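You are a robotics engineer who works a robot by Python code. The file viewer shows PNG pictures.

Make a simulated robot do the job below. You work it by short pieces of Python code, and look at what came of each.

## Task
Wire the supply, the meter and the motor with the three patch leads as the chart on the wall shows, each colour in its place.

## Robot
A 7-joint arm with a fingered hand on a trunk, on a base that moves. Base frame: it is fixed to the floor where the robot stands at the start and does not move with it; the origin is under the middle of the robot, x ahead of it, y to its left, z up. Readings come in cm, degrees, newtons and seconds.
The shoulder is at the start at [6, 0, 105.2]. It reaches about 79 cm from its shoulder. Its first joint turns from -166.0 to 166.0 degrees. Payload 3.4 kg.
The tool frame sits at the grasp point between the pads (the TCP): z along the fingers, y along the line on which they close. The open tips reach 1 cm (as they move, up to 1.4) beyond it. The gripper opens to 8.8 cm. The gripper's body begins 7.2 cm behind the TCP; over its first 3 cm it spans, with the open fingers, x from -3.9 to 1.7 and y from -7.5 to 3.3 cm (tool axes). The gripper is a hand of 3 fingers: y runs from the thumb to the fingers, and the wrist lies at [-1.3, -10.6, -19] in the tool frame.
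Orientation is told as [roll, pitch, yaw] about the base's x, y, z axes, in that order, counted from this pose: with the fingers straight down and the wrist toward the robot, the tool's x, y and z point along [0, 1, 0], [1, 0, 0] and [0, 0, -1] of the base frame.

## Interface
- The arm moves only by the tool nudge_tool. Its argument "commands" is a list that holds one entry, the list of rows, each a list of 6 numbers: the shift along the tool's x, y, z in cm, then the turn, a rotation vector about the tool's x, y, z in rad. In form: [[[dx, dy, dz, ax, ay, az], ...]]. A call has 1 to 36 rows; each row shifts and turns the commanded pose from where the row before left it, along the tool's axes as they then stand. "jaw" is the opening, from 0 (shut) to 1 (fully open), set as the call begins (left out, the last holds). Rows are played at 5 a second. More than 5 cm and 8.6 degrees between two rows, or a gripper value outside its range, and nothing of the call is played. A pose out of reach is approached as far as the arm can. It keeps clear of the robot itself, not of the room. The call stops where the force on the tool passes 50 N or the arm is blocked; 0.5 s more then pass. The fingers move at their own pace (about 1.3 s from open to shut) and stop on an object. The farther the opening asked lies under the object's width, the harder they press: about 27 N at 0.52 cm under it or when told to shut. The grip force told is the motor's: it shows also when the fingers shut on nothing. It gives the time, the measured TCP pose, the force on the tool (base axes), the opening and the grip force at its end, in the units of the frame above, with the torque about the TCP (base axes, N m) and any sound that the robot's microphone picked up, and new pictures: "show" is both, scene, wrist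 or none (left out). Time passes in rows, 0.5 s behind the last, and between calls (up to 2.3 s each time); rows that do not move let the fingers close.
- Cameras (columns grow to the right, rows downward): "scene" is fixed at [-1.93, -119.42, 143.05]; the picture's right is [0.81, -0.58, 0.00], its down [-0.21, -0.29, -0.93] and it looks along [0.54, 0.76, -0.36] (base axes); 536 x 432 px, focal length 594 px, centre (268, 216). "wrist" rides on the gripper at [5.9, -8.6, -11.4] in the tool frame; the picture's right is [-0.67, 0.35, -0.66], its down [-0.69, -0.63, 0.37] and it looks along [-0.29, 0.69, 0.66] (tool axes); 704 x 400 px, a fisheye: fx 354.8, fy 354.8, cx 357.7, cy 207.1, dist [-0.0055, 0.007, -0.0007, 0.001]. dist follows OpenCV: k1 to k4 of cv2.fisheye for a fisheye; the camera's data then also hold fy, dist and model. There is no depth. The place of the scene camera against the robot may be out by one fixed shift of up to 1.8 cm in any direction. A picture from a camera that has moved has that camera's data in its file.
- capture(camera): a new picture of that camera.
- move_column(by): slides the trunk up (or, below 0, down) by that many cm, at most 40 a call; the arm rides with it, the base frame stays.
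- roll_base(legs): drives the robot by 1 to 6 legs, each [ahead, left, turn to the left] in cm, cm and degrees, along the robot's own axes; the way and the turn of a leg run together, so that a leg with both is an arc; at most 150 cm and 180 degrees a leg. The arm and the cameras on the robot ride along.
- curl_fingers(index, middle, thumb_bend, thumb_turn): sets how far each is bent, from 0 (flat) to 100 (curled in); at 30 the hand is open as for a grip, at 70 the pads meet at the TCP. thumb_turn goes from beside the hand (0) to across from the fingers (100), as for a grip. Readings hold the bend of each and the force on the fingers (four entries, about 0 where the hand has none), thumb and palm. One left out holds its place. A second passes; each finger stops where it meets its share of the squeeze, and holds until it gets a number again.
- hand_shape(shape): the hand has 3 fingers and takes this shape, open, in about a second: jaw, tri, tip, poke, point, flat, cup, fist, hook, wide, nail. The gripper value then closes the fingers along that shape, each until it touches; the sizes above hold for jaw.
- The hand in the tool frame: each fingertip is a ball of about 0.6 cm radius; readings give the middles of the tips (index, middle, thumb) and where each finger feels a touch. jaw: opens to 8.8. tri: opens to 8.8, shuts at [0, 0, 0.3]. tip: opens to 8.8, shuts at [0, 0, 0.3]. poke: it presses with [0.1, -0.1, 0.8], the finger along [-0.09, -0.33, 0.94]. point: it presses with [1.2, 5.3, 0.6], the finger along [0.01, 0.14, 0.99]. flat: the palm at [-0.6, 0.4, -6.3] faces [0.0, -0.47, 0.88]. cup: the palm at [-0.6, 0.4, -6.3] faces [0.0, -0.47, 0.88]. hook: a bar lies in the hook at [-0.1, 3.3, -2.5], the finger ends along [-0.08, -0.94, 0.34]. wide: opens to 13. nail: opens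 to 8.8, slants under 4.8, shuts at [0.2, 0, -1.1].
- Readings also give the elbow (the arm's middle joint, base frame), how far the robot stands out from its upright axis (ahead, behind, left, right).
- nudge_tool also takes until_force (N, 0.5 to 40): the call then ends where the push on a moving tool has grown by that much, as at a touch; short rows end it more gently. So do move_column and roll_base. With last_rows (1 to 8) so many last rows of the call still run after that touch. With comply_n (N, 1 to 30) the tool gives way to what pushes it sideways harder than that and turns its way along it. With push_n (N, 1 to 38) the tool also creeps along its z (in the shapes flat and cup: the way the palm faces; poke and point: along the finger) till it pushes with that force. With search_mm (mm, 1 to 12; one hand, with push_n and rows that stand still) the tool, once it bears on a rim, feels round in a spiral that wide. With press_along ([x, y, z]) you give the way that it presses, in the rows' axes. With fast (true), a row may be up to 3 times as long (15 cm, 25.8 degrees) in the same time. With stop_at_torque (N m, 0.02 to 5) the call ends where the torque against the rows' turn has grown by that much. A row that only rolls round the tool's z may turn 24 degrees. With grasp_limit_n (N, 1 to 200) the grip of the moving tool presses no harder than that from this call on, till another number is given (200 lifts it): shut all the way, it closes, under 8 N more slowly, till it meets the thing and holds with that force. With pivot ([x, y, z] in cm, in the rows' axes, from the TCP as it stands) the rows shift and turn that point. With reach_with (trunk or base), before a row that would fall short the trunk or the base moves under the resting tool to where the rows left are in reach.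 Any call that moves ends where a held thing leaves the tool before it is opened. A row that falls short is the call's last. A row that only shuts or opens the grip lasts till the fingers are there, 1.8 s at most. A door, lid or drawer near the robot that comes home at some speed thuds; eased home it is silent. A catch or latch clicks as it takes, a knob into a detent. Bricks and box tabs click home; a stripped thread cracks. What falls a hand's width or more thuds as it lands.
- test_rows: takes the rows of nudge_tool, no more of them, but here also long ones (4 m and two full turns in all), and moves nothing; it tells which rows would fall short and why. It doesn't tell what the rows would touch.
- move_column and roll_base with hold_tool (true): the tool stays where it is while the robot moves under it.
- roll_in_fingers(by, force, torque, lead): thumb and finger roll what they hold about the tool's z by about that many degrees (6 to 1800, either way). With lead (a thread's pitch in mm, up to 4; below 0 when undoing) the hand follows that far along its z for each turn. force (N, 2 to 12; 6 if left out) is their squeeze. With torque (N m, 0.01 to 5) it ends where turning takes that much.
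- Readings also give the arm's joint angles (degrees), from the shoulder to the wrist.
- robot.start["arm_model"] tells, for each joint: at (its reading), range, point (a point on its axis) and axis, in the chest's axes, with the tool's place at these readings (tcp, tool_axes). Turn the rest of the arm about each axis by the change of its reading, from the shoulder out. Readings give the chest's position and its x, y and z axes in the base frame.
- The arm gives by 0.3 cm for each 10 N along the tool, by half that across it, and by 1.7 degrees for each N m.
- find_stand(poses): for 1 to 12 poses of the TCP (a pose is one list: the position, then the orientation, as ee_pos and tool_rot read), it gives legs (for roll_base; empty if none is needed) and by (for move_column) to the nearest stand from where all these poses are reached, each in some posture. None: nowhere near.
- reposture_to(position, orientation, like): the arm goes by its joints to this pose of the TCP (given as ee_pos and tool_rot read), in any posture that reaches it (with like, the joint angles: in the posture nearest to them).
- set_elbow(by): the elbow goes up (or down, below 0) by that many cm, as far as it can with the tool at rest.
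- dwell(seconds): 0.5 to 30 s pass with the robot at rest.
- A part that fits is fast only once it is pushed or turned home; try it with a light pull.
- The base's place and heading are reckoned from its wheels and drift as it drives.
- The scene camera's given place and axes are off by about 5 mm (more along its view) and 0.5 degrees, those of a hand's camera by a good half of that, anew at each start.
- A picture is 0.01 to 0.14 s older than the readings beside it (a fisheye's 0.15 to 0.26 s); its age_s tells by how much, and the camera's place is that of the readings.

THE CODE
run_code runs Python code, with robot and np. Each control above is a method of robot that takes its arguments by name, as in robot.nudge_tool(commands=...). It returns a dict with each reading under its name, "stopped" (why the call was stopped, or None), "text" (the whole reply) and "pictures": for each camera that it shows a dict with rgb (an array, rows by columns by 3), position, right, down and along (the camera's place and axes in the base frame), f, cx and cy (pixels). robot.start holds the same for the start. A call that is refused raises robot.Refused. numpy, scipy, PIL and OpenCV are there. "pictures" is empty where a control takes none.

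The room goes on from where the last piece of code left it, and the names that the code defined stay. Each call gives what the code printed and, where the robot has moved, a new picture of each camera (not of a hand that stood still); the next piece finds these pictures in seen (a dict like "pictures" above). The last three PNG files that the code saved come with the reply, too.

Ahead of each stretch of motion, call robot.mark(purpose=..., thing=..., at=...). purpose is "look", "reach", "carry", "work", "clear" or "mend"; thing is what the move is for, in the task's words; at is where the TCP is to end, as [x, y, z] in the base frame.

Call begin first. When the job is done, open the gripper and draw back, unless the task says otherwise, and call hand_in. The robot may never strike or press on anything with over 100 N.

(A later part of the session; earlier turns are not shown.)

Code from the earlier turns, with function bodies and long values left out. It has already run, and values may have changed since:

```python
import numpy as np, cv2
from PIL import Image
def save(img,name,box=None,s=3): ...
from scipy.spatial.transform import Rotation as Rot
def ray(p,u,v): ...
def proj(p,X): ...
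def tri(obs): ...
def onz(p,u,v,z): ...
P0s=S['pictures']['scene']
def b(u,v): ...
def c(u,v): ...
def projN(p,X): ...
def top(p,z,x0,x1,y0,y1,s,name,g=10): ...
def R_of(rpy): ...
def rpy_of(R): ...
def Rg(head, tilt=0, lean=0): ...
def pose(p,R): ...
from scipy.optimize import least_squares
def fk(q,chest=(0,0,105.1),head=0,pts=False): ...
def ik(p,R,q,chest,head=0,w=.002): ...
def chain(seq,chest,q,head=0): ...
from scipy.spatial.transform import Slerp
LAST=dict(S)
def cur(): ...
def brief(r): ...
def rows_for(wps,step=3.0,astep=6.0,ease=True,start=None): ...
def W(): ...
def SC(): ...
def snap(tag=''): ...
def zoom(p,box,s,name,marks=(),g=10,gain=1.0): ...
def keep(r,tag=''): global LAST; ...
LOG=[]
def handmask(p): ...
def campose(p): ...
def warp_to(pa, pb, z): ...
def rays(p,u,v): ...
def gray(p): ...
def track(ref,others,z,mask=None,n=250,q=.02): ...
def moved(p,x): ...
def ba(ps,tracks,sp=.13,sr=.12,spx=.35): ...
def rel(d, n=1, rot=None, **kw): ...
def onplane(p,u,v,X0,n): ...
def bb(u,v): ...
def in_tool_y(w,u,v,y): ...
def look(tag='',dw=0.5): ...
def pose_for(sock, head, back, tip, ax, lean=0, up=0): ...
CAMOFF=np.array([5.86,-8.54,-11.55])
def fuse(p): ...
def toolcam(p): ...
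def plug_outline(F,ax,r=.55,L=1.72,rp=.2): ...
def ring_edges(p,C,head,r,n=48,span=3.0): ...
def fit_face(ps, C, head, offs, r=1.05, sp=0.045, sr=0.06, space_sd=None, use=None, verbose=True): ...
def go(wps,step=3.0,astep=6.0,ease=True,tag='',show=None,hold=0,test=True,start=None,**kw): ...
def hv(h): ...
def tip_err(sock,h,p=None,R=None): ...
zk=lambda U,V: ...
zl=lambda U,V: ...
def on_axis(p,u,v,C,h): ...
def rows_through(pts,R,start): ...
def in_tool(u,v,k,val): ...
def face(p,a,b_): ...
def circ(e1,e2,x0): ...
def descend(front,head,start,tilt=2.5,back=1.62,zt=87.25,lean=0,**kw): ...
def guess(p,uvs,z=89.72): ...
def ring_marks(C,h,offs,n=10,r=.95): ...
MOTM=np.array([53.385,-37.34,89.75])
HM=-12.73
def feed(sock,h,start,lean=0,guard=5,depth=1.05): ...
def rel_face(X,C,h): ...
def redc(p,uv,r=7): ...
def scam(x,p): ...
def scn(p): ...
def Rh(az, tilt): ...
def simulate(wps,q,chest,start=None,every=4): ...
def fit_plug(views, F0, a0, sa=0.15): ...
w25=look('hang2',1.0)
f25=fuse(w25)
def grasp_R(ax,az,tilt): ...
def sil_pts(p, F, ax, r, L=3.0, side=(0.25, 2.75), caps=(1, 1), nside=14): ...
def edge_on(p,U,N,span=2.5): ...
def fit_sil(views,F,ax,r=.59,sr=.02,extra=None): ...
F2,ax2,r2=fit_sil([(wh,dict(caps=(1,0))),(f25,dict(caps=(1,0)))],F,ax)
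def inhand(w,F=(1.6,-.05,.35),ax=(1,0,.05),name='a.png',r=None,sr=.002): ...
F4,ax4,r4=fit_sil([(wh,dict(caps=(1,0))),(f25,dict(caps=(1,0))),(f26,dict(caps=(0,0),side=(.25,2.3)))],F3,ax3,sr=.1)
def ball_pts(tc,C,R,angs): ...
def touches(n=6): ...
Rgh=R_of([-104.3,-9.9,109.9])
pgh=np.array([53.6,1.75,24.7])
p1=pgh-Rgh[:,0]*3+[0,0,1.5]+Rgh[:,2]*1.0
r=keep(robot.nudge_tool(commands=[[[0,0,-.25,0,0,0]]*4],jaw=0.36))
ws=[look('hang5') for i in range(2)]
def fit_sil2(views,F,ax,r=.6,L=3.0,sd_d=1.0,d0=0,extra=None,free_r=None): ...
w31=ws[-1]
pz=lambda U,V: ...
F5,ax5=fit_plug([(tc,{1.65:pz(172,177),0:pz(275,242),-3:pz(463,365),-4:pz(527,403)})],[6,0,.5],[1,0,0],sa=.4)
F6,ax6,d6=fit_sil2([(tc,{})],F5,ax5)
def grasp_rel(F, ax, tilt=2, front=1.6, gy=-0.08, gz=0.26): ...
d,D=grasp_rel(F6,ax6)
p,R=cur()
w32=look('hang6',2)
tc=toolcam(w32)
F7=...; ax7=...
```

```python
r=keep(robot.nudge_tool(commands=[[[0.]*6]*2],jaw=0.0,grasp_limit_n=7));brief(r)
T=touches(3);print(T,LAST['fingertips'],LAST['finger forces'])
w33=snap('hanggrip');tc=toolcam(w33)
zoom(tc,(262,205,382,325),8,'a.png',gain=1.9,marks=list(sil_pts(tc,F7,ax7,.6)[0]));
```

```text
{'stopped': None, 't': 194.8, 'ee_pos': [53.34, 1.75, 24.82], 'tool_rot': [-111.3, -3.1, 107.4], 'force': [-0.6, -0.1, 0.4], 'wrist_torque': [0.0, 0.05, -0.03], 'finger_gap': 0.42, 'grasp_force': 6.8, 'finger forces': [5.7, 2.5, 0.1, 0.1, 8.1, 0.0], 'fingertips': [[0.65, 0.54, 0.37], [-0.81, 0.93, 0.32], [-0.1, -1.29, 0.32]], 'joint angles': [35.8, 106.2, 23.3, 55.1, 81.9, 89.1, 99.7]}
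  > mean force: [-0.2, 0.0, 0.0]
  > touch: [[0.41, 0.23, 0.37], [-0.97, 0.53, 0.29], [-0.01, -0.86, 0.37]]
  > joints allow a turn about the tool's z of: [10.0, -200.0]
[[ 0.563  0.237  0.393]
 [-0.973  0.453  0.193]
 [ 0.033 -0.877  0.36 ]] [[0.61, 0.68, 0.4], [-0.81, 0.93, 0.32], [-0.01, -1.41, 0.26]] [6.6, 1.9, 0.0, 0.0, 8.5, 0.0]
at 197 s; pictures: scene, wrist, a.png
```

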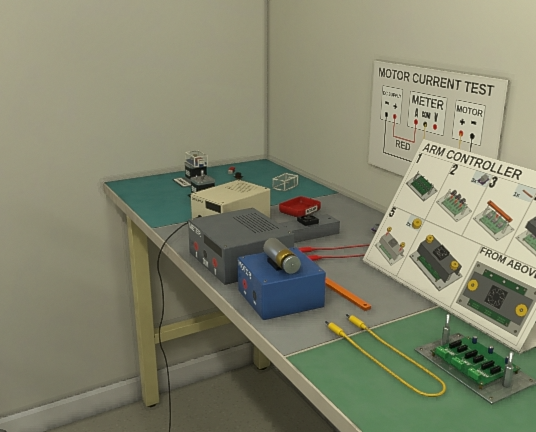

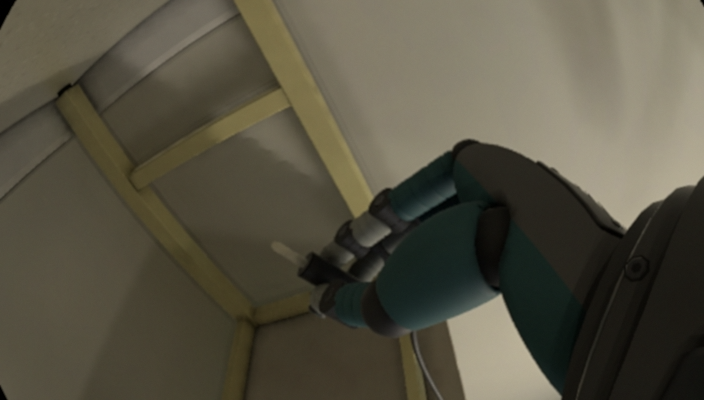

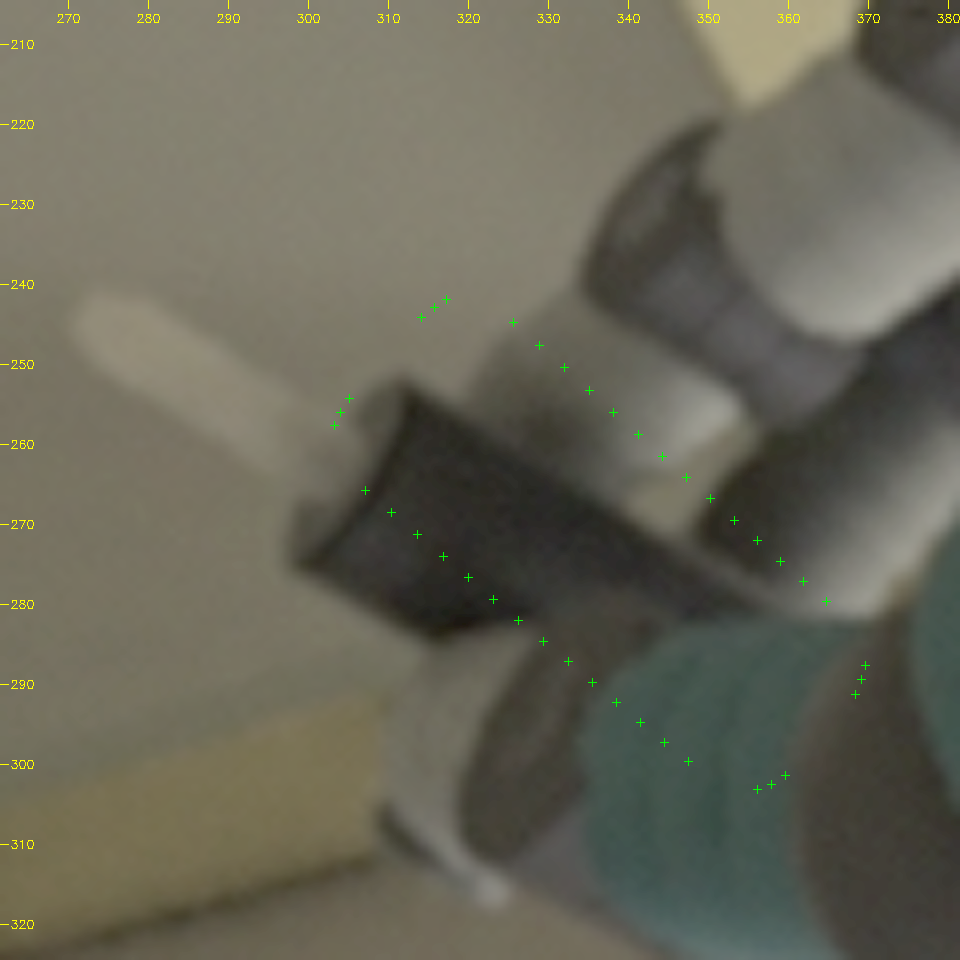

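```python
r=keep(robot.nudge_tool(commands=[[[0.]*6]*3],jaw=0.0,grasp_limit_n=11));brief(r)
wa=look('hanggrip')
T=touches(5);print(T,LAST['fingertips'],LAST['finger forces'])
w34=snap('hanggrip');ims=[]
for w in (wa,w34):
    zoom(toolcam(w),(262,215,372,305),8,'a.png',gain=1.9,marks=list(sil_pts(tc,F7,ax7,.6)[0]));ims.append(np.array(Image.open('a.png')))
Image.fromarray(np.hstack(ims)).save('a.png')
```

```text
{'stopped': None, 't': 197.2, 'ee_pos': [53.34, 1.75, 24.82], 'tool_rot': [-111.3, -3.1, 107.4], 'force': [0.6, -0.5, 0.5], 'wrist_torque': [0.01, -0.01, -0.01], 'finger_gap': 0.3, 'grasp_force': 11.5, 'finger forces': [8.9, 3.1, 0.0, 0.1, 12.0, 0.0], 'fingertips': [[0.61, 0.68, 0.4], [-1.02, 0.88, 0.32], [0.07, -1.26, 0.34]], 'joint angles': [35.8, 106.2, 23.3, 55.0, 81.9, 89.1, 99.7]}
  > mean force: [-0.01, -0.13, 0.21]
  > touch: [[0.65, 0.22, 0.5], [-1.0, 0.44, 0.28], [0.17, -0.94, 0.38]]
  > joints allow a turn about the tool's z of: [10.0, -200.0]
[[ 0.188  0.346  0.418]
 [-0.864  0.392  0.272]
 [-0.024 -0.94   0.308]] [[0.19, 0.64, 0.41], [-0.93, 0.75, 0.34], [-0.08, -1.34, 0.27]] [10.0, 2.5, 0.1, 0.0, 12.3, 0.0]
at 201 s; pictures: scene, wrist, a.png
```

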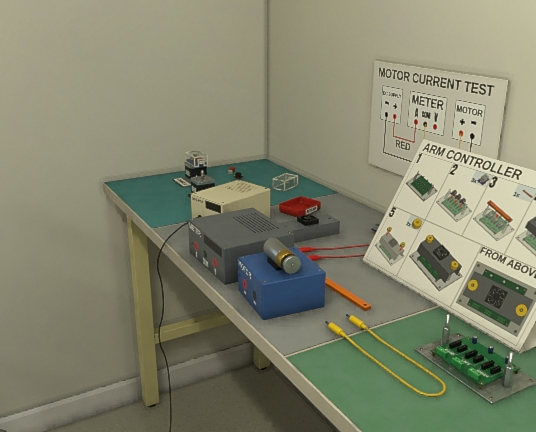

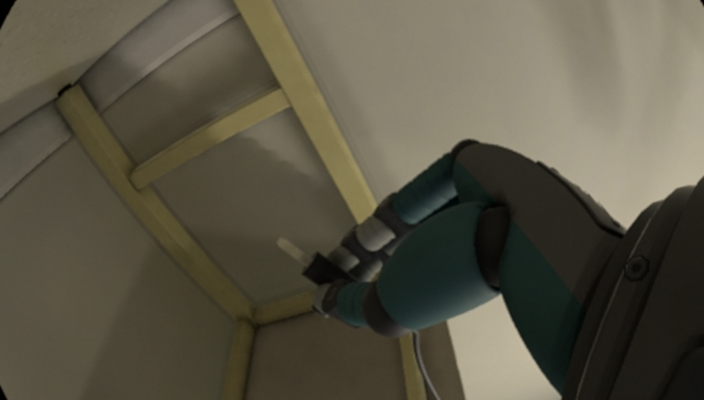

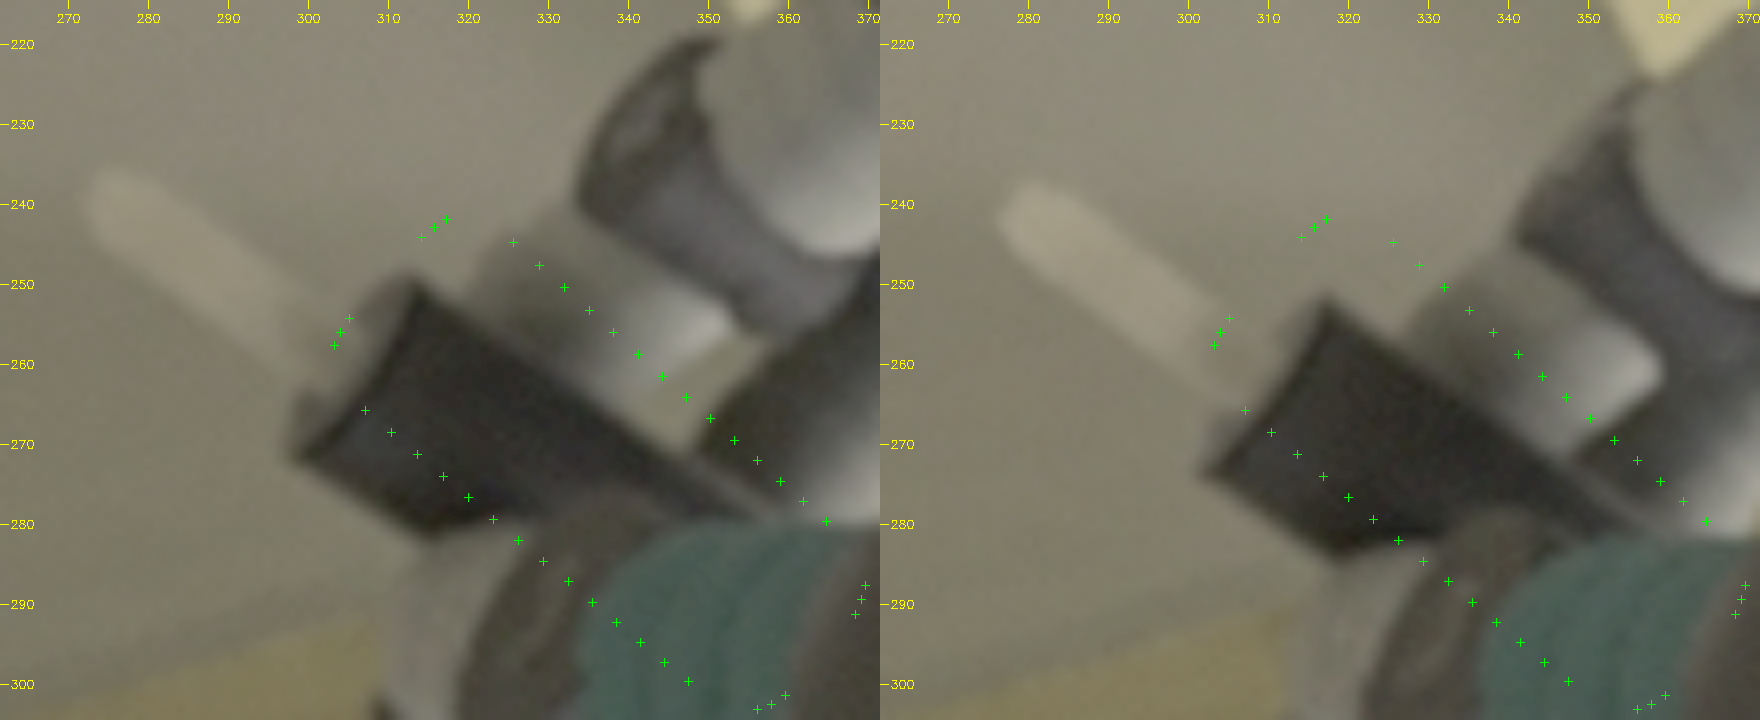

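```python
for i in range(6):
    r=keep(robot.dwell(seconds=1));print(r['t'],r['shape'],r['bend'],r['fingertips'],r['finger forces'],r['touch'])
w35=snap('hanggrip')
zoom(toolcam(w35),(262,215,372,305),8,'a.png',gain=1.9,marks=list(sil_pts(tc,F7,ax7,.6)[0]));
for l in LOG[-14:-6]: print(l['t'],l['bend'],l['fingertips'],l['finger forces'])
```

```text
201.6 jaw [67.0, 69.0, 66.0, 100.0] [[0.19, 0.64, 0.41], [-0.93, 0.75, 0.34], [-0.08, -1.34, 0.27]] [10.0, 2.5, 0.0, 0.0, 12.2, 0.1] [[0.28, 0.28, 0.47], [-0.92, 0.36, 0.32], [-0.05, -0.86, 0.33]]
202.6 jaw [67.0, 69.0, 66.0, 100.0] [[0.19, 0.64, 0.41], [-0.93, 0.75, 0.34], [-0.08, -1.34, 0.27]] [10.0, 2.5, 0.0, 0.1, 12.3, 0.1] [[0.17, 0.29, 0.44], [-0.96, 0.35, 0.27], [-0.14, -0.93, 0.29]]
203.6 jaw [67.0, 69.0, 66.0, 100.0] [[0.19, 0.64, 0.41], [-0.93, 0.75, 0.34], [-0.08, -1.34, 0.27]] [10.0, 2.5, 0.0, 0.0, 12.2, 0.0] [[0.21, 0.29, 0.37], [-0.88, 0.4, 0.29], [-0.09, -0.93, 0.29]]
204.6 jaw [67.0, 69.0, 66.0, 100.0] [[0.19, 0.64, 0.41], [-0.93, 0.75, 0.34], [-0.08, -1.34, 0.27]] [10.0, 2.5, 0.0, 0.0, 12.3, 0.0] [[0.22, 0.26, 0.47], [-0.88, 0.4, 0.26], [-0.14, -0.89, 0.25]]
205.6 jaw [67.0, 69.0, 66.0, 100.0] [[0.19, 0.64, 0.41], [-0.93, 0.75, 0.34], [-0.08, -1.34, 0.27]] [10.0, 2.4, 0.1, 0.0, 12.3, 0.0] [[0.17, 0.29, 0.44], [-0.87, 0.39, 0.26], [-0.08, -0.9, 0.3]]
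206.6 jaw [67.0, 69.0, 66.0, 100.0] [[0.19, 0.64, 0.41], [-0.93, 0.75, 0.34], [-0.08, -1.34, 0.27]] [10.0, 2.5, 0.0, 0.0, 12.3, 0.1] [[0.21, 0.28, 0.4], [-0.97, 0.47, 0.3], [-0.09, -0.92, 0.32]]
196.5 [68.0, 68.0, 67.0, 100.0] [[0.61, 0.68, 0.4], [-0.81, 0.93, 0.32], [-0.01, -1.41, 0.26]] [6.6, 1.9, 0.0, 0.0, 8.5, 0.0]
197.2 [67.0, 68.0, 66.0, 100.0] [[0.61, 0.68, 0.4], [-1.02, 0.88, 0.32], [0.07, -1.26, 0.34]] [8.9, 3.1, 0.0, 0.1, 12.0, 0.0]
197.7 [67.0, 68.0, 66.0, 100.0] [[0.69, 0.61, 0.43], [-1.02, 0.88, 0.32], [0.07, -1.26, 0.34]] [8.9, 3.2, 0.0, 0.0, 12.1, 0.1]
198.2 [66.0, 70.0, 66.0, 100.0] [[0.15, 0.72, 0.35], [-0.86, 0.7, 0.32], [0.07, -1.26, 0.34]] [10.6, 2.1, 0.0, 0.1, 12.2, 0.1]
199.0 [66.0, 69.0, 66.0, 100.0] [[0.15, 0.72, 0.35], [-0.86, 0.7, 0.32], [0.07, -1.26, 0.34]] [10.3, 2.1, 0.1, 0.0, 12.2, 0.0]
199.6 [67.0, 69.0, 66.0, 100.0] [[0.15, 0.72, 0.35], [-0.93, 0.75, 0.34], [-0.08, -1.34, 0.27]] [10.1, 2.5, 0.0, 0.1, 12.2, 0.0]
200.1 [67.0, 69.0, 66.0, 100.0] [[0.19, 0.64, 0.41], [-0.93, 0.75, 0.34], [-0.08, -1.34, 0.27]] [10.0, 2.5, 0.0, 0.0, 12.3, 0.0]
200.6 [67.0, 69.0, 66.0, 100.0] [[0.19, 0.64, 0.41], [-0.93, 0.75, 0.34], [-0.08, -1.34, 0.27]] [10.0, 2.5, 0.1, 0.0, 12.3, 0.0]
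at 207 s; pictures: scene, wrist, a.png
```

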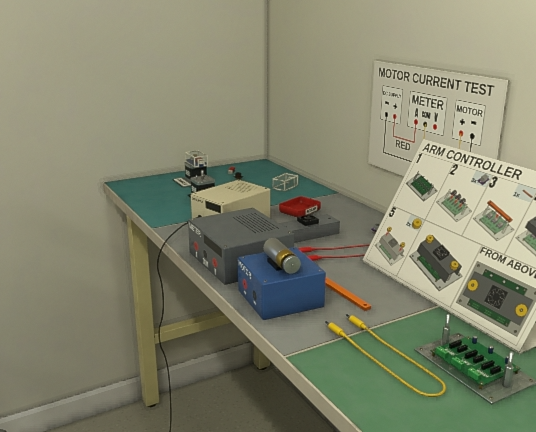

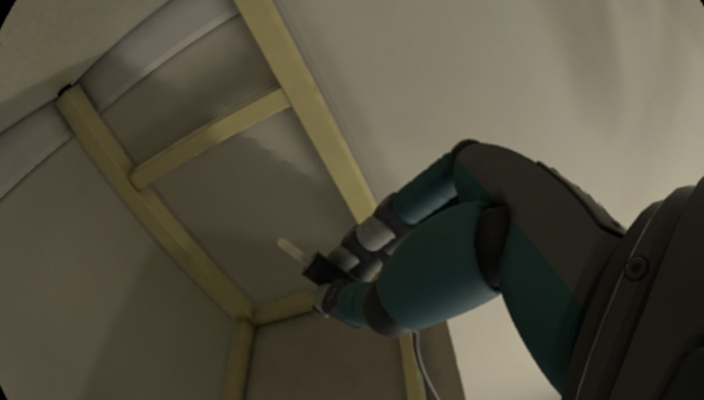

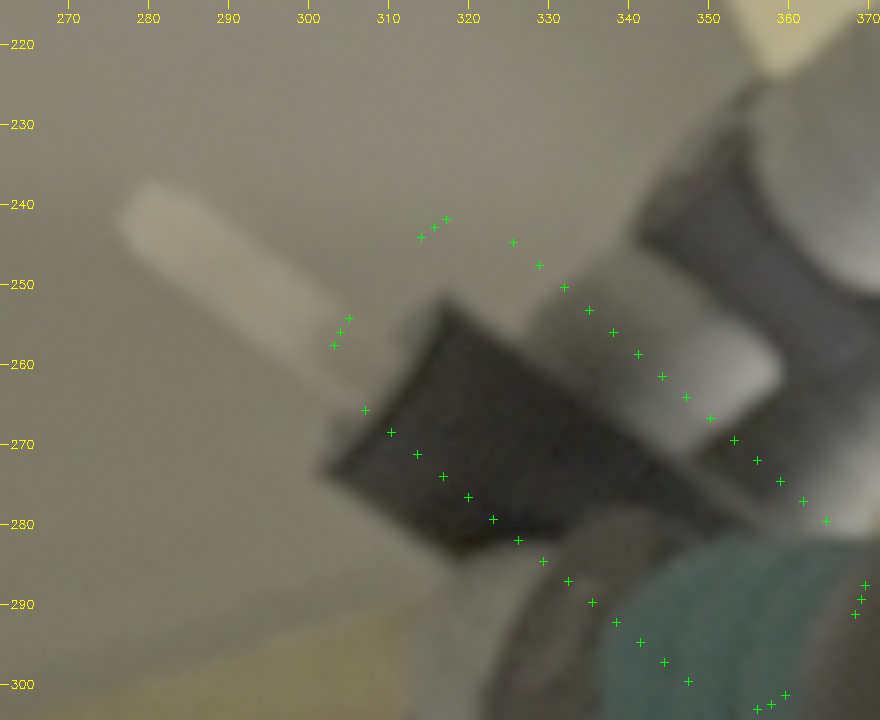

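```python
robot.mark(purpose='carry',thing='black lead, second plug to motor −',at=[52,-37,89.9])
r=go([([47,-4,29.5],Rh(17,5)),([40,-9.5,37],Rot.from_matrix(Slerp([0,1],Rot.from_matrix(np.array([Rh(15,10),Rg(-4,7)])))(.35).as_matrix()).as_matrix())],2,4);assert r['stopped'] is None
r=go([([32,-15,52],Rg(-4,7))],2,4);assert r['stopped'] is None
r=keep(robot.move_column(by=40));brief(r);assert r['stopped'] is None
w36=look('up');s36=keep(robot.capture(camera='scene'))['pictures']['scene'];brief(LAST)
zoom(toolcam(w36),(262,215,372,305),8,'a.png',gain=1.5,marks=list(sil_pts(tc,F7,ax7,.6)[0]));
```

```text
{'stopped': None, 't': 211.7, 'ee_pos': [40.17, -9.32, 37.0], 'tool_rot': [-57.1, 32.9, 155.2], 'force': [0.0, -0.8, -0.4], 'wrist_torque': [-0.03, -0.03, 0.01], 'finger_gap': 0.44, 'grasp_force': 10.5, 'finger forces': [10.7, 2.5, 0.0, 0.0, 12.9, 0.0], 'fingertips': [[0.18, 0.73, 0.5], [-0.93, 0.75, 0.34], [-0.1, -1.24, 0.1]], 'joint angles': [34.2, 38.7, -2.0, 100.4, 40.2, 75.1, 111.5]}
  > touch: [[0.22, 0.38, 0.38], [-0.93, 0.38, 0.28], [-0.1, -0.8, 0.3]]
  > joints allow a turn about the tool's z of: [90.0, -70.0]
{'stopped': None, 't': 218.1, 'ee_pos': [31.76, -15.17, 51.93], 'tool_rot': [6.7, 0.2, -93.7], 'force': [-0.1, 0.2, 0.4], 'wrist_torque': [-0.04, -0.08, 0.0], 'finger_gap': 0.45, 'grasp_force': 11.1, 'finger forces': [10.5, 2.8, 0.0, 0.0, 12.9, 0.1], 'fingertips': [[0.18, 0.73, 0.5], [-0.93, 0.75, 0.34], [-0.1, -1.24, 0.1]], 'joint angles': [9.3, -11.9, -0.2, 128.5, -42.5, 60.6, 107.5]}
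  > touch: [[0.2, 0.41, 0.35], [-0.94, 0.38, 0.29], [-0.11, -0.82, 0.28]]
  > joints allow a turn about the tool's z of: [110.0, -60.0]
{'stopped': None, 't': 223.7, 'ee_pos': [31.7, -15.28, 91.98], 'tool_rot': [6.7, 0.2, -93.7], 'force': [-0.2, -0.3, 0.2], 'wrist_torque': [-0.03, -0.01, -0.01], 'finger_gap': 0.31, 'grasp_force': 11.0, 'finger forces': [10.2, 0.8, 0.0, 0.0, 11.0, 0.1], 'fingertips': [[0.39, 0.75, 0.5], [-0.88, 0.78, 0.29], [0.08, -1.12, 0.31]], 'joint angles': [8.9, -12.0, -0.5, 128.6, -42.6, 60.7, 107.6]}
  > touch: [[0.41, 0.42, 0.44], [-0.92, 0.49, 0.14], [0.06, -0.83, 0.31]]
{'stopped': None, 't': 224.3, 'ee_pos': [31.71, -15.28, 92.02], 'tool_rot': [6.7, 0.2, -93.7], 'force': [0.1, -0.3, 0.1], 'wrist_torque': [0.0, -0.03, 0.01], 'finger_gap': 0.31, 'grasp_force': 10.8, 'finger forces': [10.2, 0.9, 0.0, 0.0, 11.3, 0.1], 'fingertips': [[0.39, 0.75, 0.5], [-0.88, 0.78, 0.29], [0.08, -1.12, 0.31]], 'joint angles': [8.9, -12.0, -0.5, 128.6, -42.6, 60.7, 107.6]}
  > mean force: [-0.05, 0.15, -0.08]
  > touch: [[0.39, 0.32, 0.43], [-0.85, 0.44, 0.26], [0.07, -0.78, 0.25]]
at 224 s; pictures: scene, wrist, a.png
```

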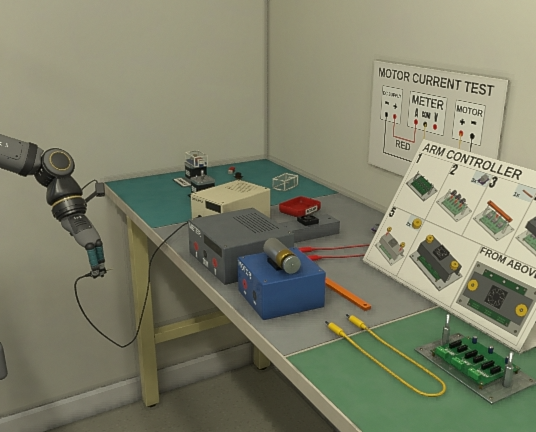

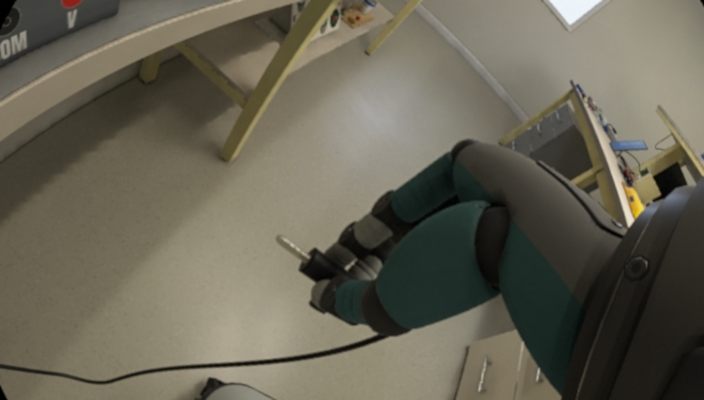

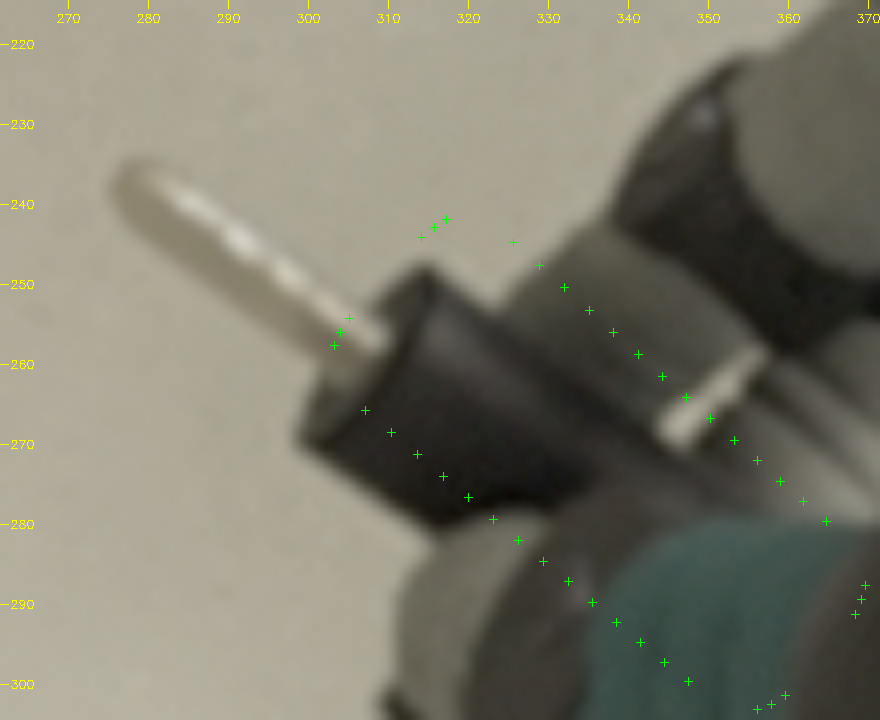

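```python
r=keep(robot.roll_base(legs=[[11,-20,0]]));brief(r);assert r['stopped'] is None
w37=look('m-pre2',1);f37=fuse(w37);s37=keep(robot.capture(camera='scene'))['pictures']['scene'];brief(LAST)
zoom(f37,(20,60,380,330),4,'a.png',gain=1.3,g=20,marks=ring_marks(MOTM,HM,[0,1]));
```

```text
{'stopped': None, 't': 226.1, 'ee_pos': [42.84, -34.87, 92.03], 'tool_rot': [6.7, 0.1, -93.8], 'force': [-0.3, 0.4, -0.4], 'wrist_torque': [-0.01, -0.01, 0.02], 'finger_gap': 0.0, 'grasp_force': 7.8, 'finger forces': [13.2, 7.4, 0.0, 0.1, 11.9, 0.0], 'fingertips': [[0.56, 0.29, 0.39], [-1.05, 0.91, 0.48], [-0.48, -1.3, 0.36]], 'joint angles': [8.9, -12.0, -0.5, 128.5, -42.6, 60.8, 107.5]}
  > touch: [[0.27, 0.08, 0.38], [-0.85, 0.97, 0.52], [-0.31, -0.99, 0.37]]
{'stopped': None, 't': 227.6, 'ee_pos': [42.87, -34.91, 92.01], 'tool_rot': [6.7, 0.2, -93.8], 'force': [-0.2, 0.6, 1.1], 'wrist_torque': [0.03, 0.0, 0.01], 'finger_gap': 0.0, 'grasp_force': 7.7, 'finger forces': [13.2, 7.4, 0.0, 0.0, 11.9, 0.0], 'fingertips': [[0.56, 0.29, 0.39], [-1.05, 0.91, 0.48], [-0.48, -1.3, 0.36]], 'joint angles': [8.9, -12.0, -0.5, 128.5, -42.6, 60.8, 107.5]}
  > mean force: [0.02, 0.02, 0.0]
  > touch: [[0.25, 0.08, 0.32], [-0.89, 0.91, 0.44], [-0.27, -0.97, 0.27]]
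at 229 s; pictures: scene, wrist, a.png
```

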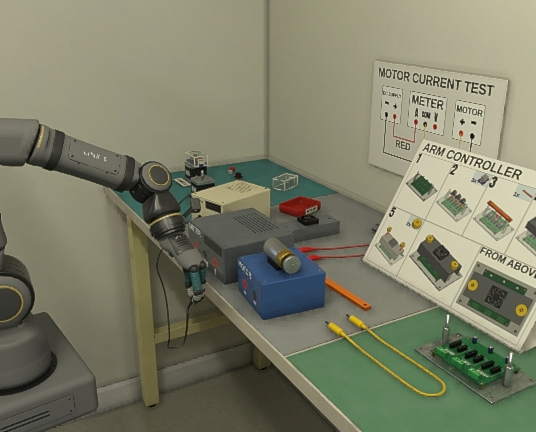

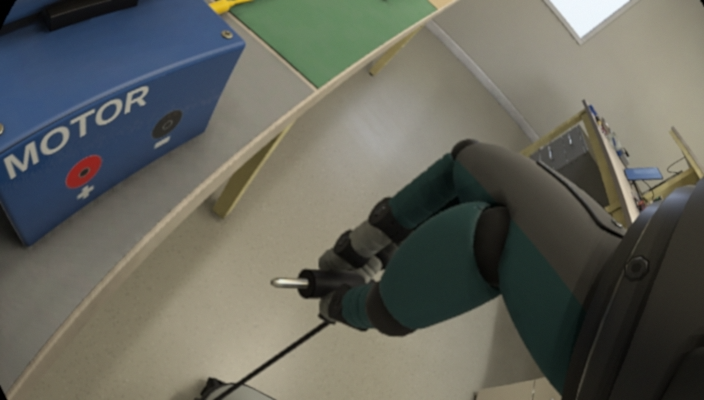

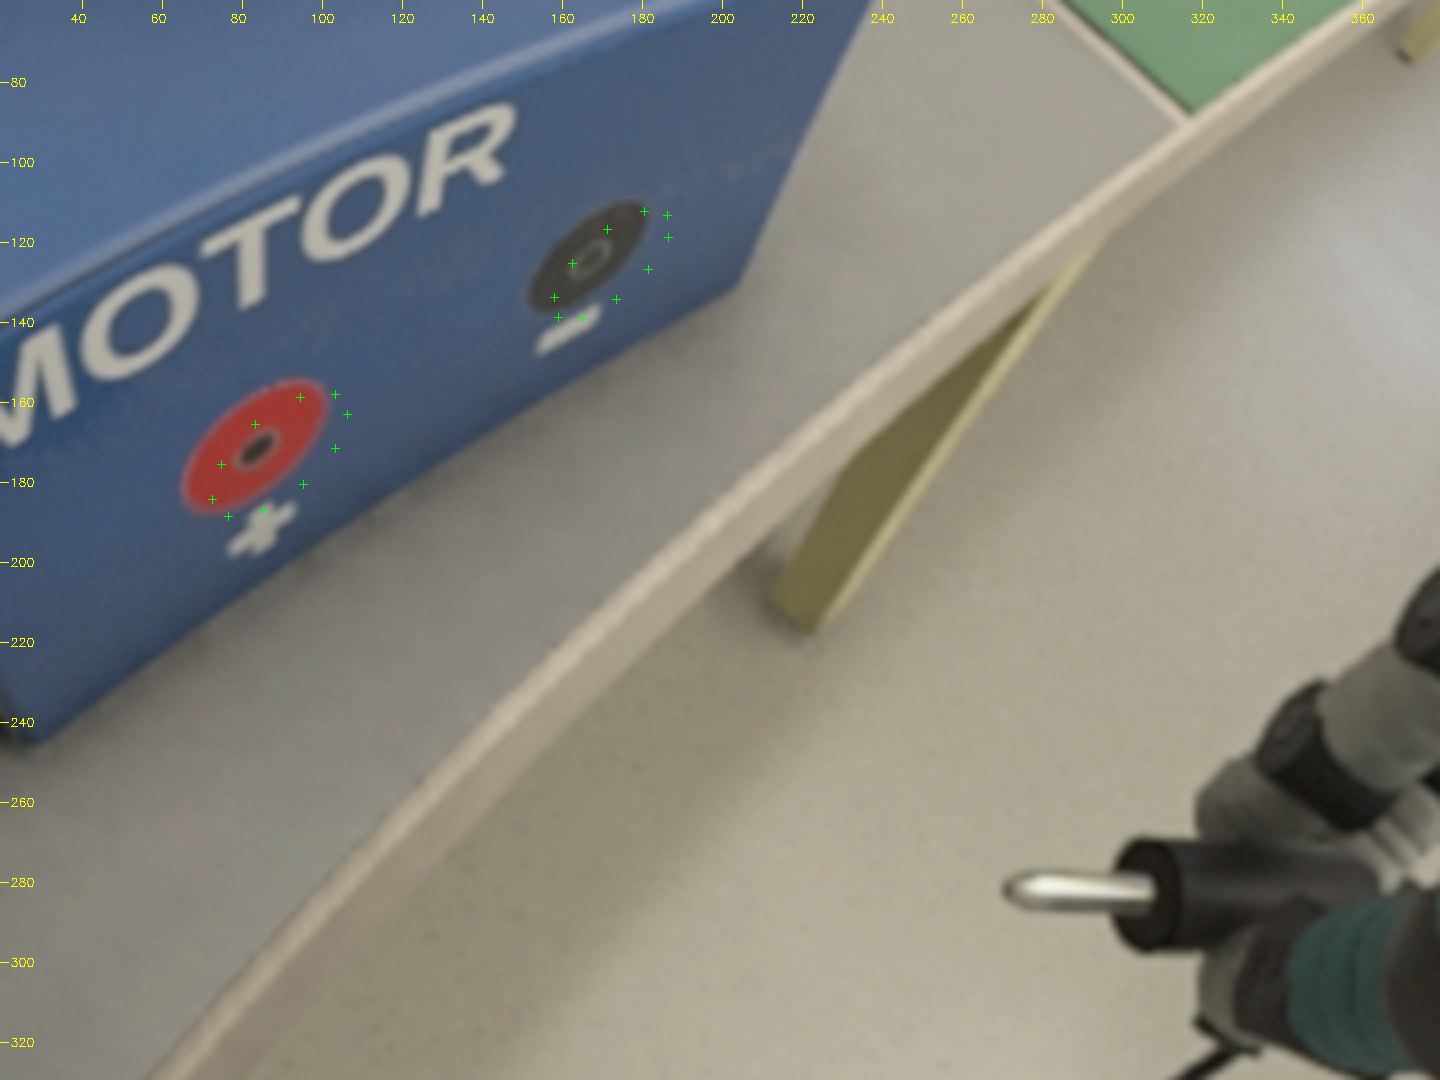

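```python
tc=toolcam(w37)
zq=zoom(tc,(262,245,382,325),11,'a.png',gain=1.7)
f=fuse(w37)
zs=zoom(scn(s37),(180,275,270,325),14,'b.png',gain=1.4,marks=[f['tp']+f['tR']@t for t in w37['tips']])
xm3,qs3=fit_face([f37],MOTM+hv(HM+90)*5+[.35,0.1,0],HM,[0,-1],r=.98,space_sd=.005)
```

```text
C [ 54.787 -32.336  89.742] head -12.69 r 0.982 space 5.000 sd [0.051 0.052 0.066 0.137 0.006 0.005] rms px 0.44
at 229 s; pictures: a.png, b.png
```

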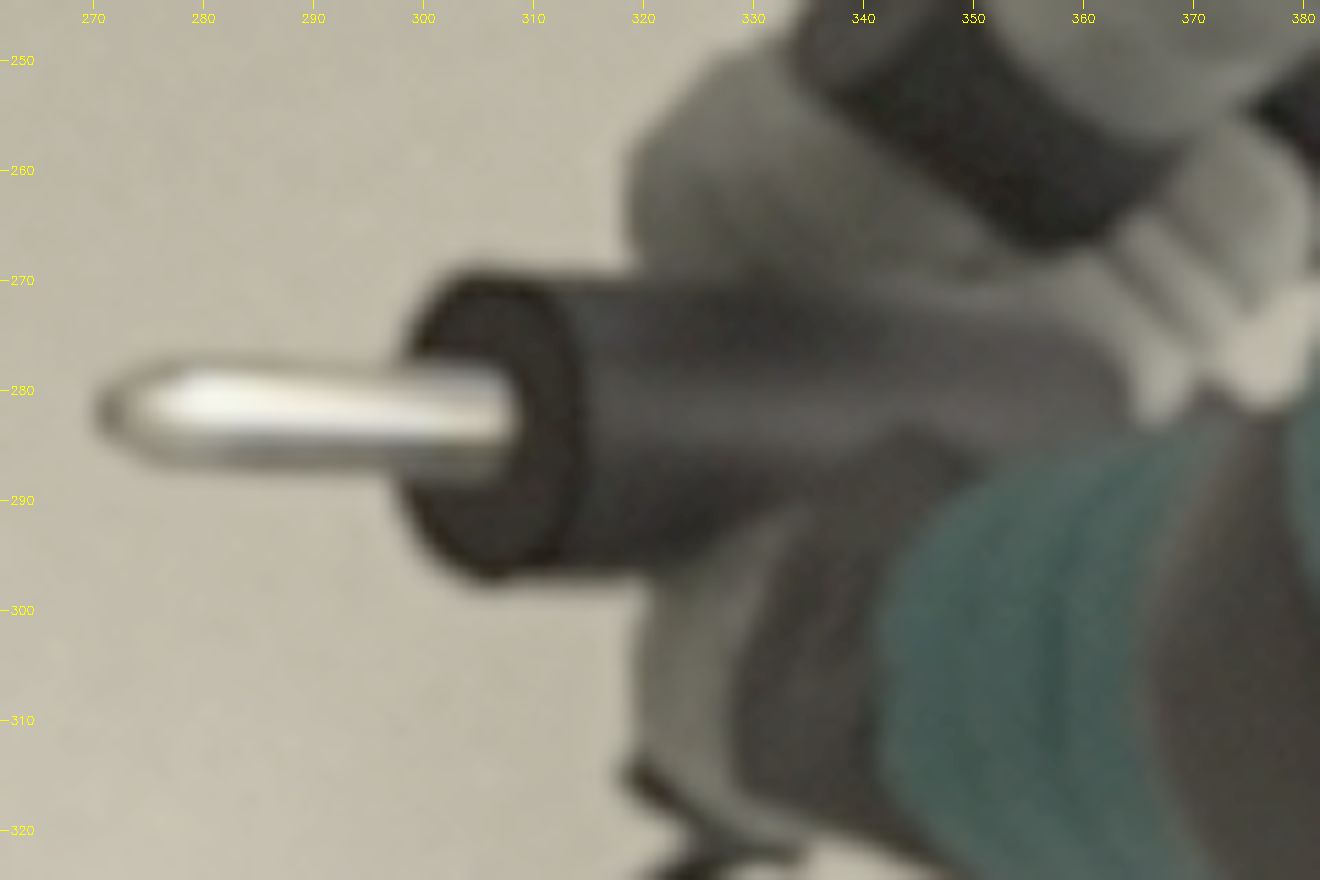

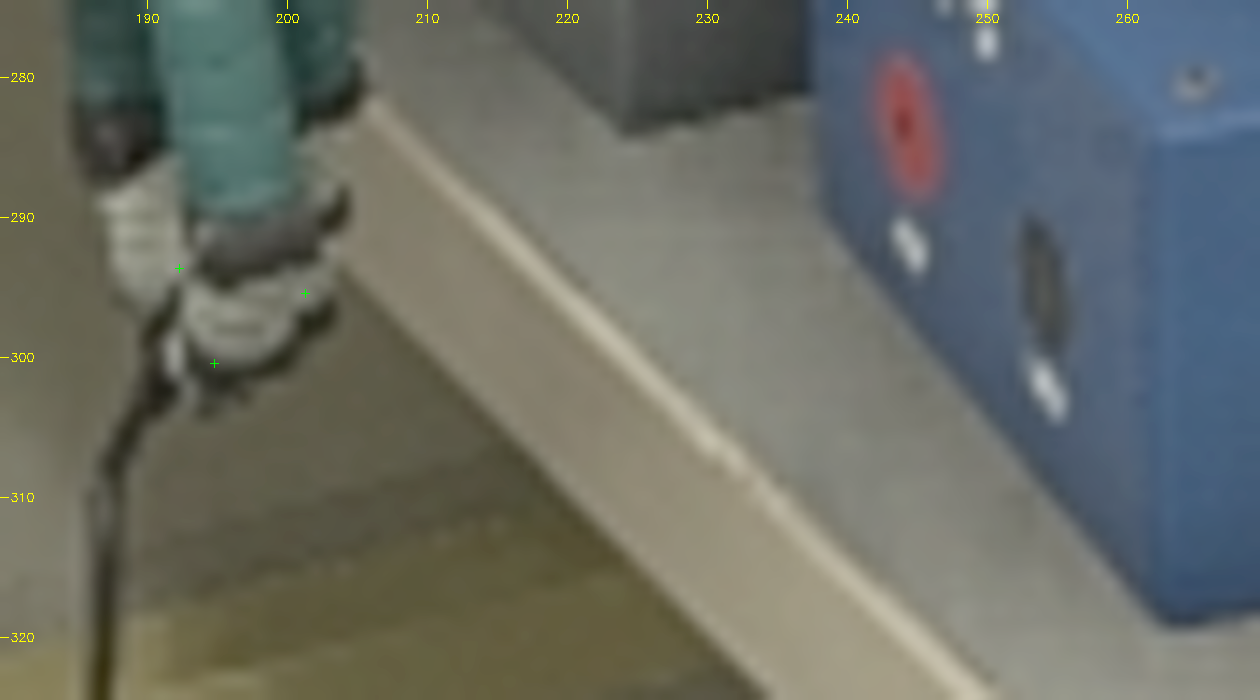

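```python
T=np.mean([l['touch'] for l in LOG[-2:]],0)
def dist_ax(X,F,a): d=X-F;return np.linalg.norm(d-a*(d@a))
def nearrim(tc,F,a,r=.6):
    v=F-tc['position'];t=v-a*(v@a);t/=np.linalg.norm(t);return proj(tc,F-t*r)
tipuv=np.array(zq(93,413));rimuv=np.array(zq(588,428))
for L_ in (1.6,1.7):
  for d0 in (-.3,0):
    ex=lambda F,a:np.r_[(proj(tc,F+a*L_)-tipuv)/.5,(nearrim(tc,F,a)-rimuv)[0]/.4]
    F8,ax8,_=fit_sil2([(tc,dict(caps=(1,0),side=((.1,.6),(.1,.6)),nside=8))],in_tool(*zq(489,424),2,.3),[.8,-.6,0],sd_d=.001,d0=d0,extra=ex)
    print('   tip',F8+ax8*L_,'touch dist',[round(dist_ax(t,F8,ax8),2) for t in T],[(round((t-F8)@ax8,2)) for t in T],'centre z',(F8-ax8*1.5))
zoom(tc,(262,245,382,325),11,'a.png',gain=1.7,marks=list(sil_pts(tc,F8,ax8,.6)[0])+[F8+ax8*1.7]);
```

```text
front [ 1.241 -1.622  0.01 ] axis [ 0.772 -0.633 -0.047] bias -0.30 r 0.600 sd [0.019 0.028 0.049 0.025 0.013 0.001 0.001] rms 0.13
   tip [ 2.477 -2.635 -0.066] touch dist [np.float64(0.74), np.float64(0.72), np.float64(0.53)] [np.float64(-1.85), np.float64(-3.27), np.float64(-1.6)] centre z [ 0.082 -0.672  0.08 ]
front [ 1.145 -1.477  0.253] axis [ 0.775 -0.631 -0.032] bias -0.00 r 0.600 sd [0.021 0.029 0.053 0.039 0.018 0.001 0.001] rms 0.16
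   tip [ 2.385 -2.487  0.201] touch dist [np.float64(0.65), np.float64(0.62), np.float64(0.52)] [np.float64(-1.67), np.float64(-3.09), np.float64(-1.43)] centre z [-0.018 -0.531  0.301]
front [ 1.223 -1.603  0.022] axis [ 0.766 -0.637 -0.088] bias -0.30 r 0.600 sd [0.018 0.027 0.048 0.013 0.01  0.001 0.   ] rms 0.10
   tip [ 2.524 -2.687 -0.127] touch dist [np.float64(0.7), np.float64(0.64), np.float64(0.51)] [np.float64(-1.84), np.float64(-3.26), np.float64(-1.58)] centre z [ 0.074 -0.647  0.153]
front [ 1.131 -1.467  0.251] axis [ 0.768 -0.636 -0.074] bias -0.00 r 0.600 sd [0.019 0.029 0.05  0.013 0.01  0.001 0.   ] rms 0.11
   tip [ 2.438 -2.547  0.126] touch dist [np.float64(0.64), np.float64(0.58), np.float64(0.53)] [np.float64(-1.66), np.float64(-3.08), np.float64(-1.41)] centre z [-0.021 -0.513  0.362]
at 229 s; pictures: a.png
```

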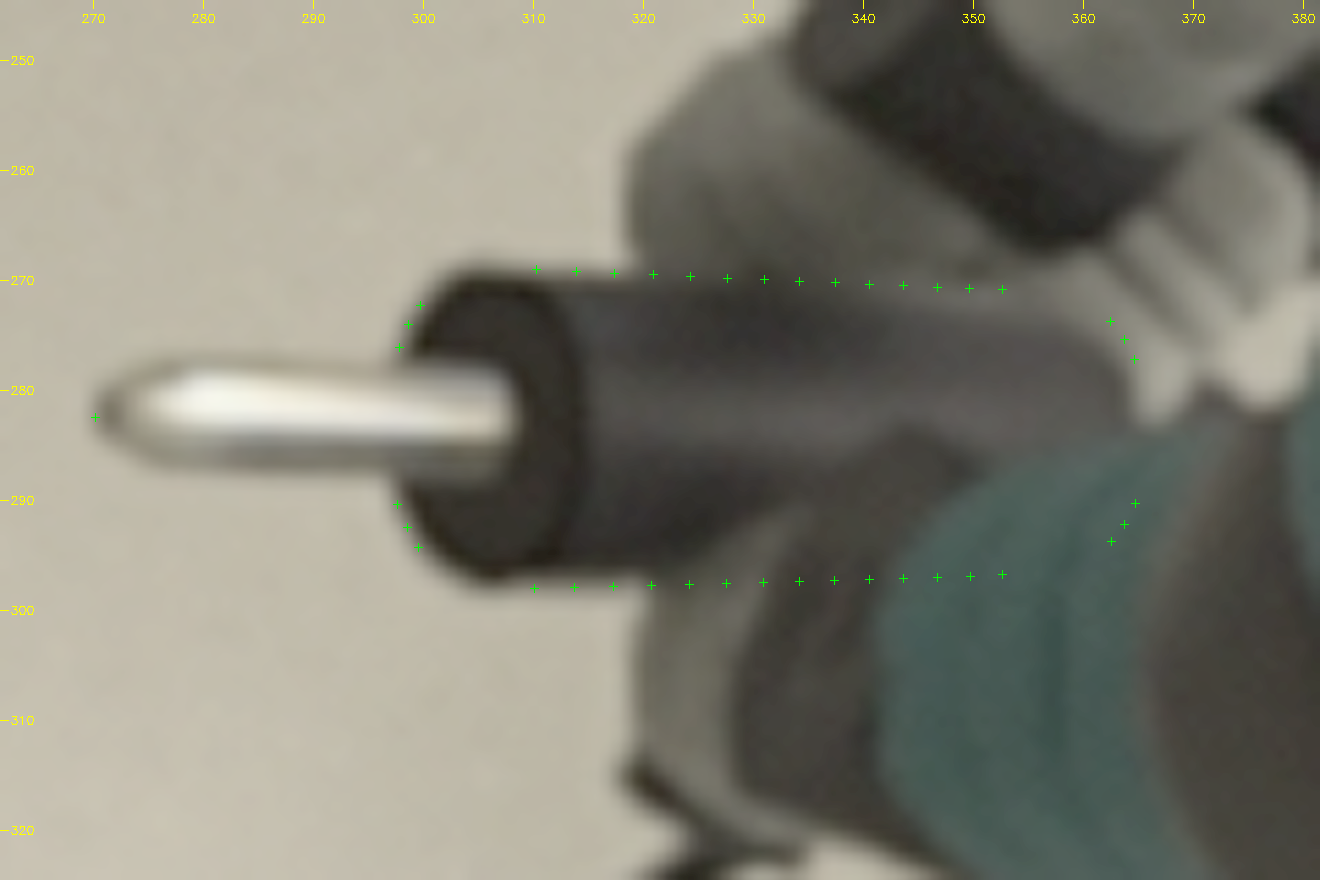

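```python
MOTM0=MOTM.copy();HM=xm3[3];MOTM=xm3[:3]-hv(HM+90)*5;print(MOTM)
for al in (5.5,6.25,7): print('cyl end',rel_face(onplane(scn(P0s),292,264.2,MOTM0+hv(HM)*al,hv(HM)),MOTM0,HM))
tc=toolcam(w37);zoom(tc,(300,190,480,350),6,'a.png',gain=1.7)
TIP=np.array([2.42,-2.51,.19]);PAX=np.array([.77,-.635,-.065]);PAX/=np.linalg.norm(PAX)
def pose_for(sock,head,back,tip,ax,lean=0,up=0,pitch=0,yaw=0):
    ax=np.array(ax,float)/np.linalg.norm(ax);zt=np.array([0,0,1.])-ax*ax[2];zt/=np.linalg.norm(zt);B=np.stack([ax,np.cross(zt,ax),zt],1)
    R=Rg(head+yaw,pitch,lean)@B.T
    return np.array(sock,float)-hv(head)*back+np.array([0,0,up])-R@np.array(tip,float),R
p_,R_=pose_for(MOTM,HM,-1.0,TIP,PAX,pitch=5,yaw=3);print(p_,rpy_of(R_))
for nm,X_ in (('cam',CAMOFF),('thumb MCP',in_tool(392,308,0,-.2)),('thumb IP',in_tool(342,303,0,-.4)),('thenar',[0,-2,-6])): print(nm,np.array(X_),rel_face(p_+R_@np.array(X_),MOTM,HM))
ps,Rs=pose_for(MOTM,HM,2.0,TIP,PAX,pitch=5,yaw=3)
print(robot.test_rows(commands=[rows_for([(ps,Rs),(p_,R_)],1.5,3)])['text'])
simulate([(ps,Rs),(p_,R_)],LAST['joint angles'],LAST['chest position'],start=cur());
```

```text
[ 53.689 -37.214  89.742]
cyl end [ 5.5   -4.593  7.353]
cyl end [ 6.25  -3.052  6.553]
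cyl end [ 7.    -1.511  5.753]
[ 51.179 -37.241  89.855] [   0.983    0.81  -139.19 ]
cam [  5.86  -8.54 -11.55] [ 7.09   2.786 11.881]
thumb MCP [-0.2   -2.589 -3.879] [-1.148  1.618  4.024]
thumb IP [-0.4   -1.471 -0.451] [-1.898  0.842  0.578]
thenar [ 0 -2 -6] [-1.385  1.023  6.14 ]
every row is in reach
fingertips at the last pose, as now bent (base frame): [[51.3, -37.8, 89.5], [49.8, -37.1, 89.3], [51.8, -36.0, 89.6]]
0 [ 43. -35.  92.] [  9. -11.  -0. 128. -42.  62. 109.] e 0.00 dq 2 elb [ 12. -20. 122.] wr [ 41. -24. 111.]
4 [ 44. -35.  90.] [  9.   3.   0. 115. -37.  74. 123.] e 0.00 dq 4 elb [ 18. -21. 121.] wr [ 47. -25. 109.]
8 [ 48. -37.  90.] [ 10.  22.  -2.  92. -28.  89. 133.] e 0.00 dq 7 elb [ 26. -22. 118.] wr [ 55. -29. 109.]
10 [ 51. -37.  90.] [ 11.  29.  -2.  82. -28.  92. 132.] e 0.00 dq 4 elb [ 28. -23. 117.] wr [ 58. -29. 109.]
at 229 s; pictures: scene, wrist, a.png
```

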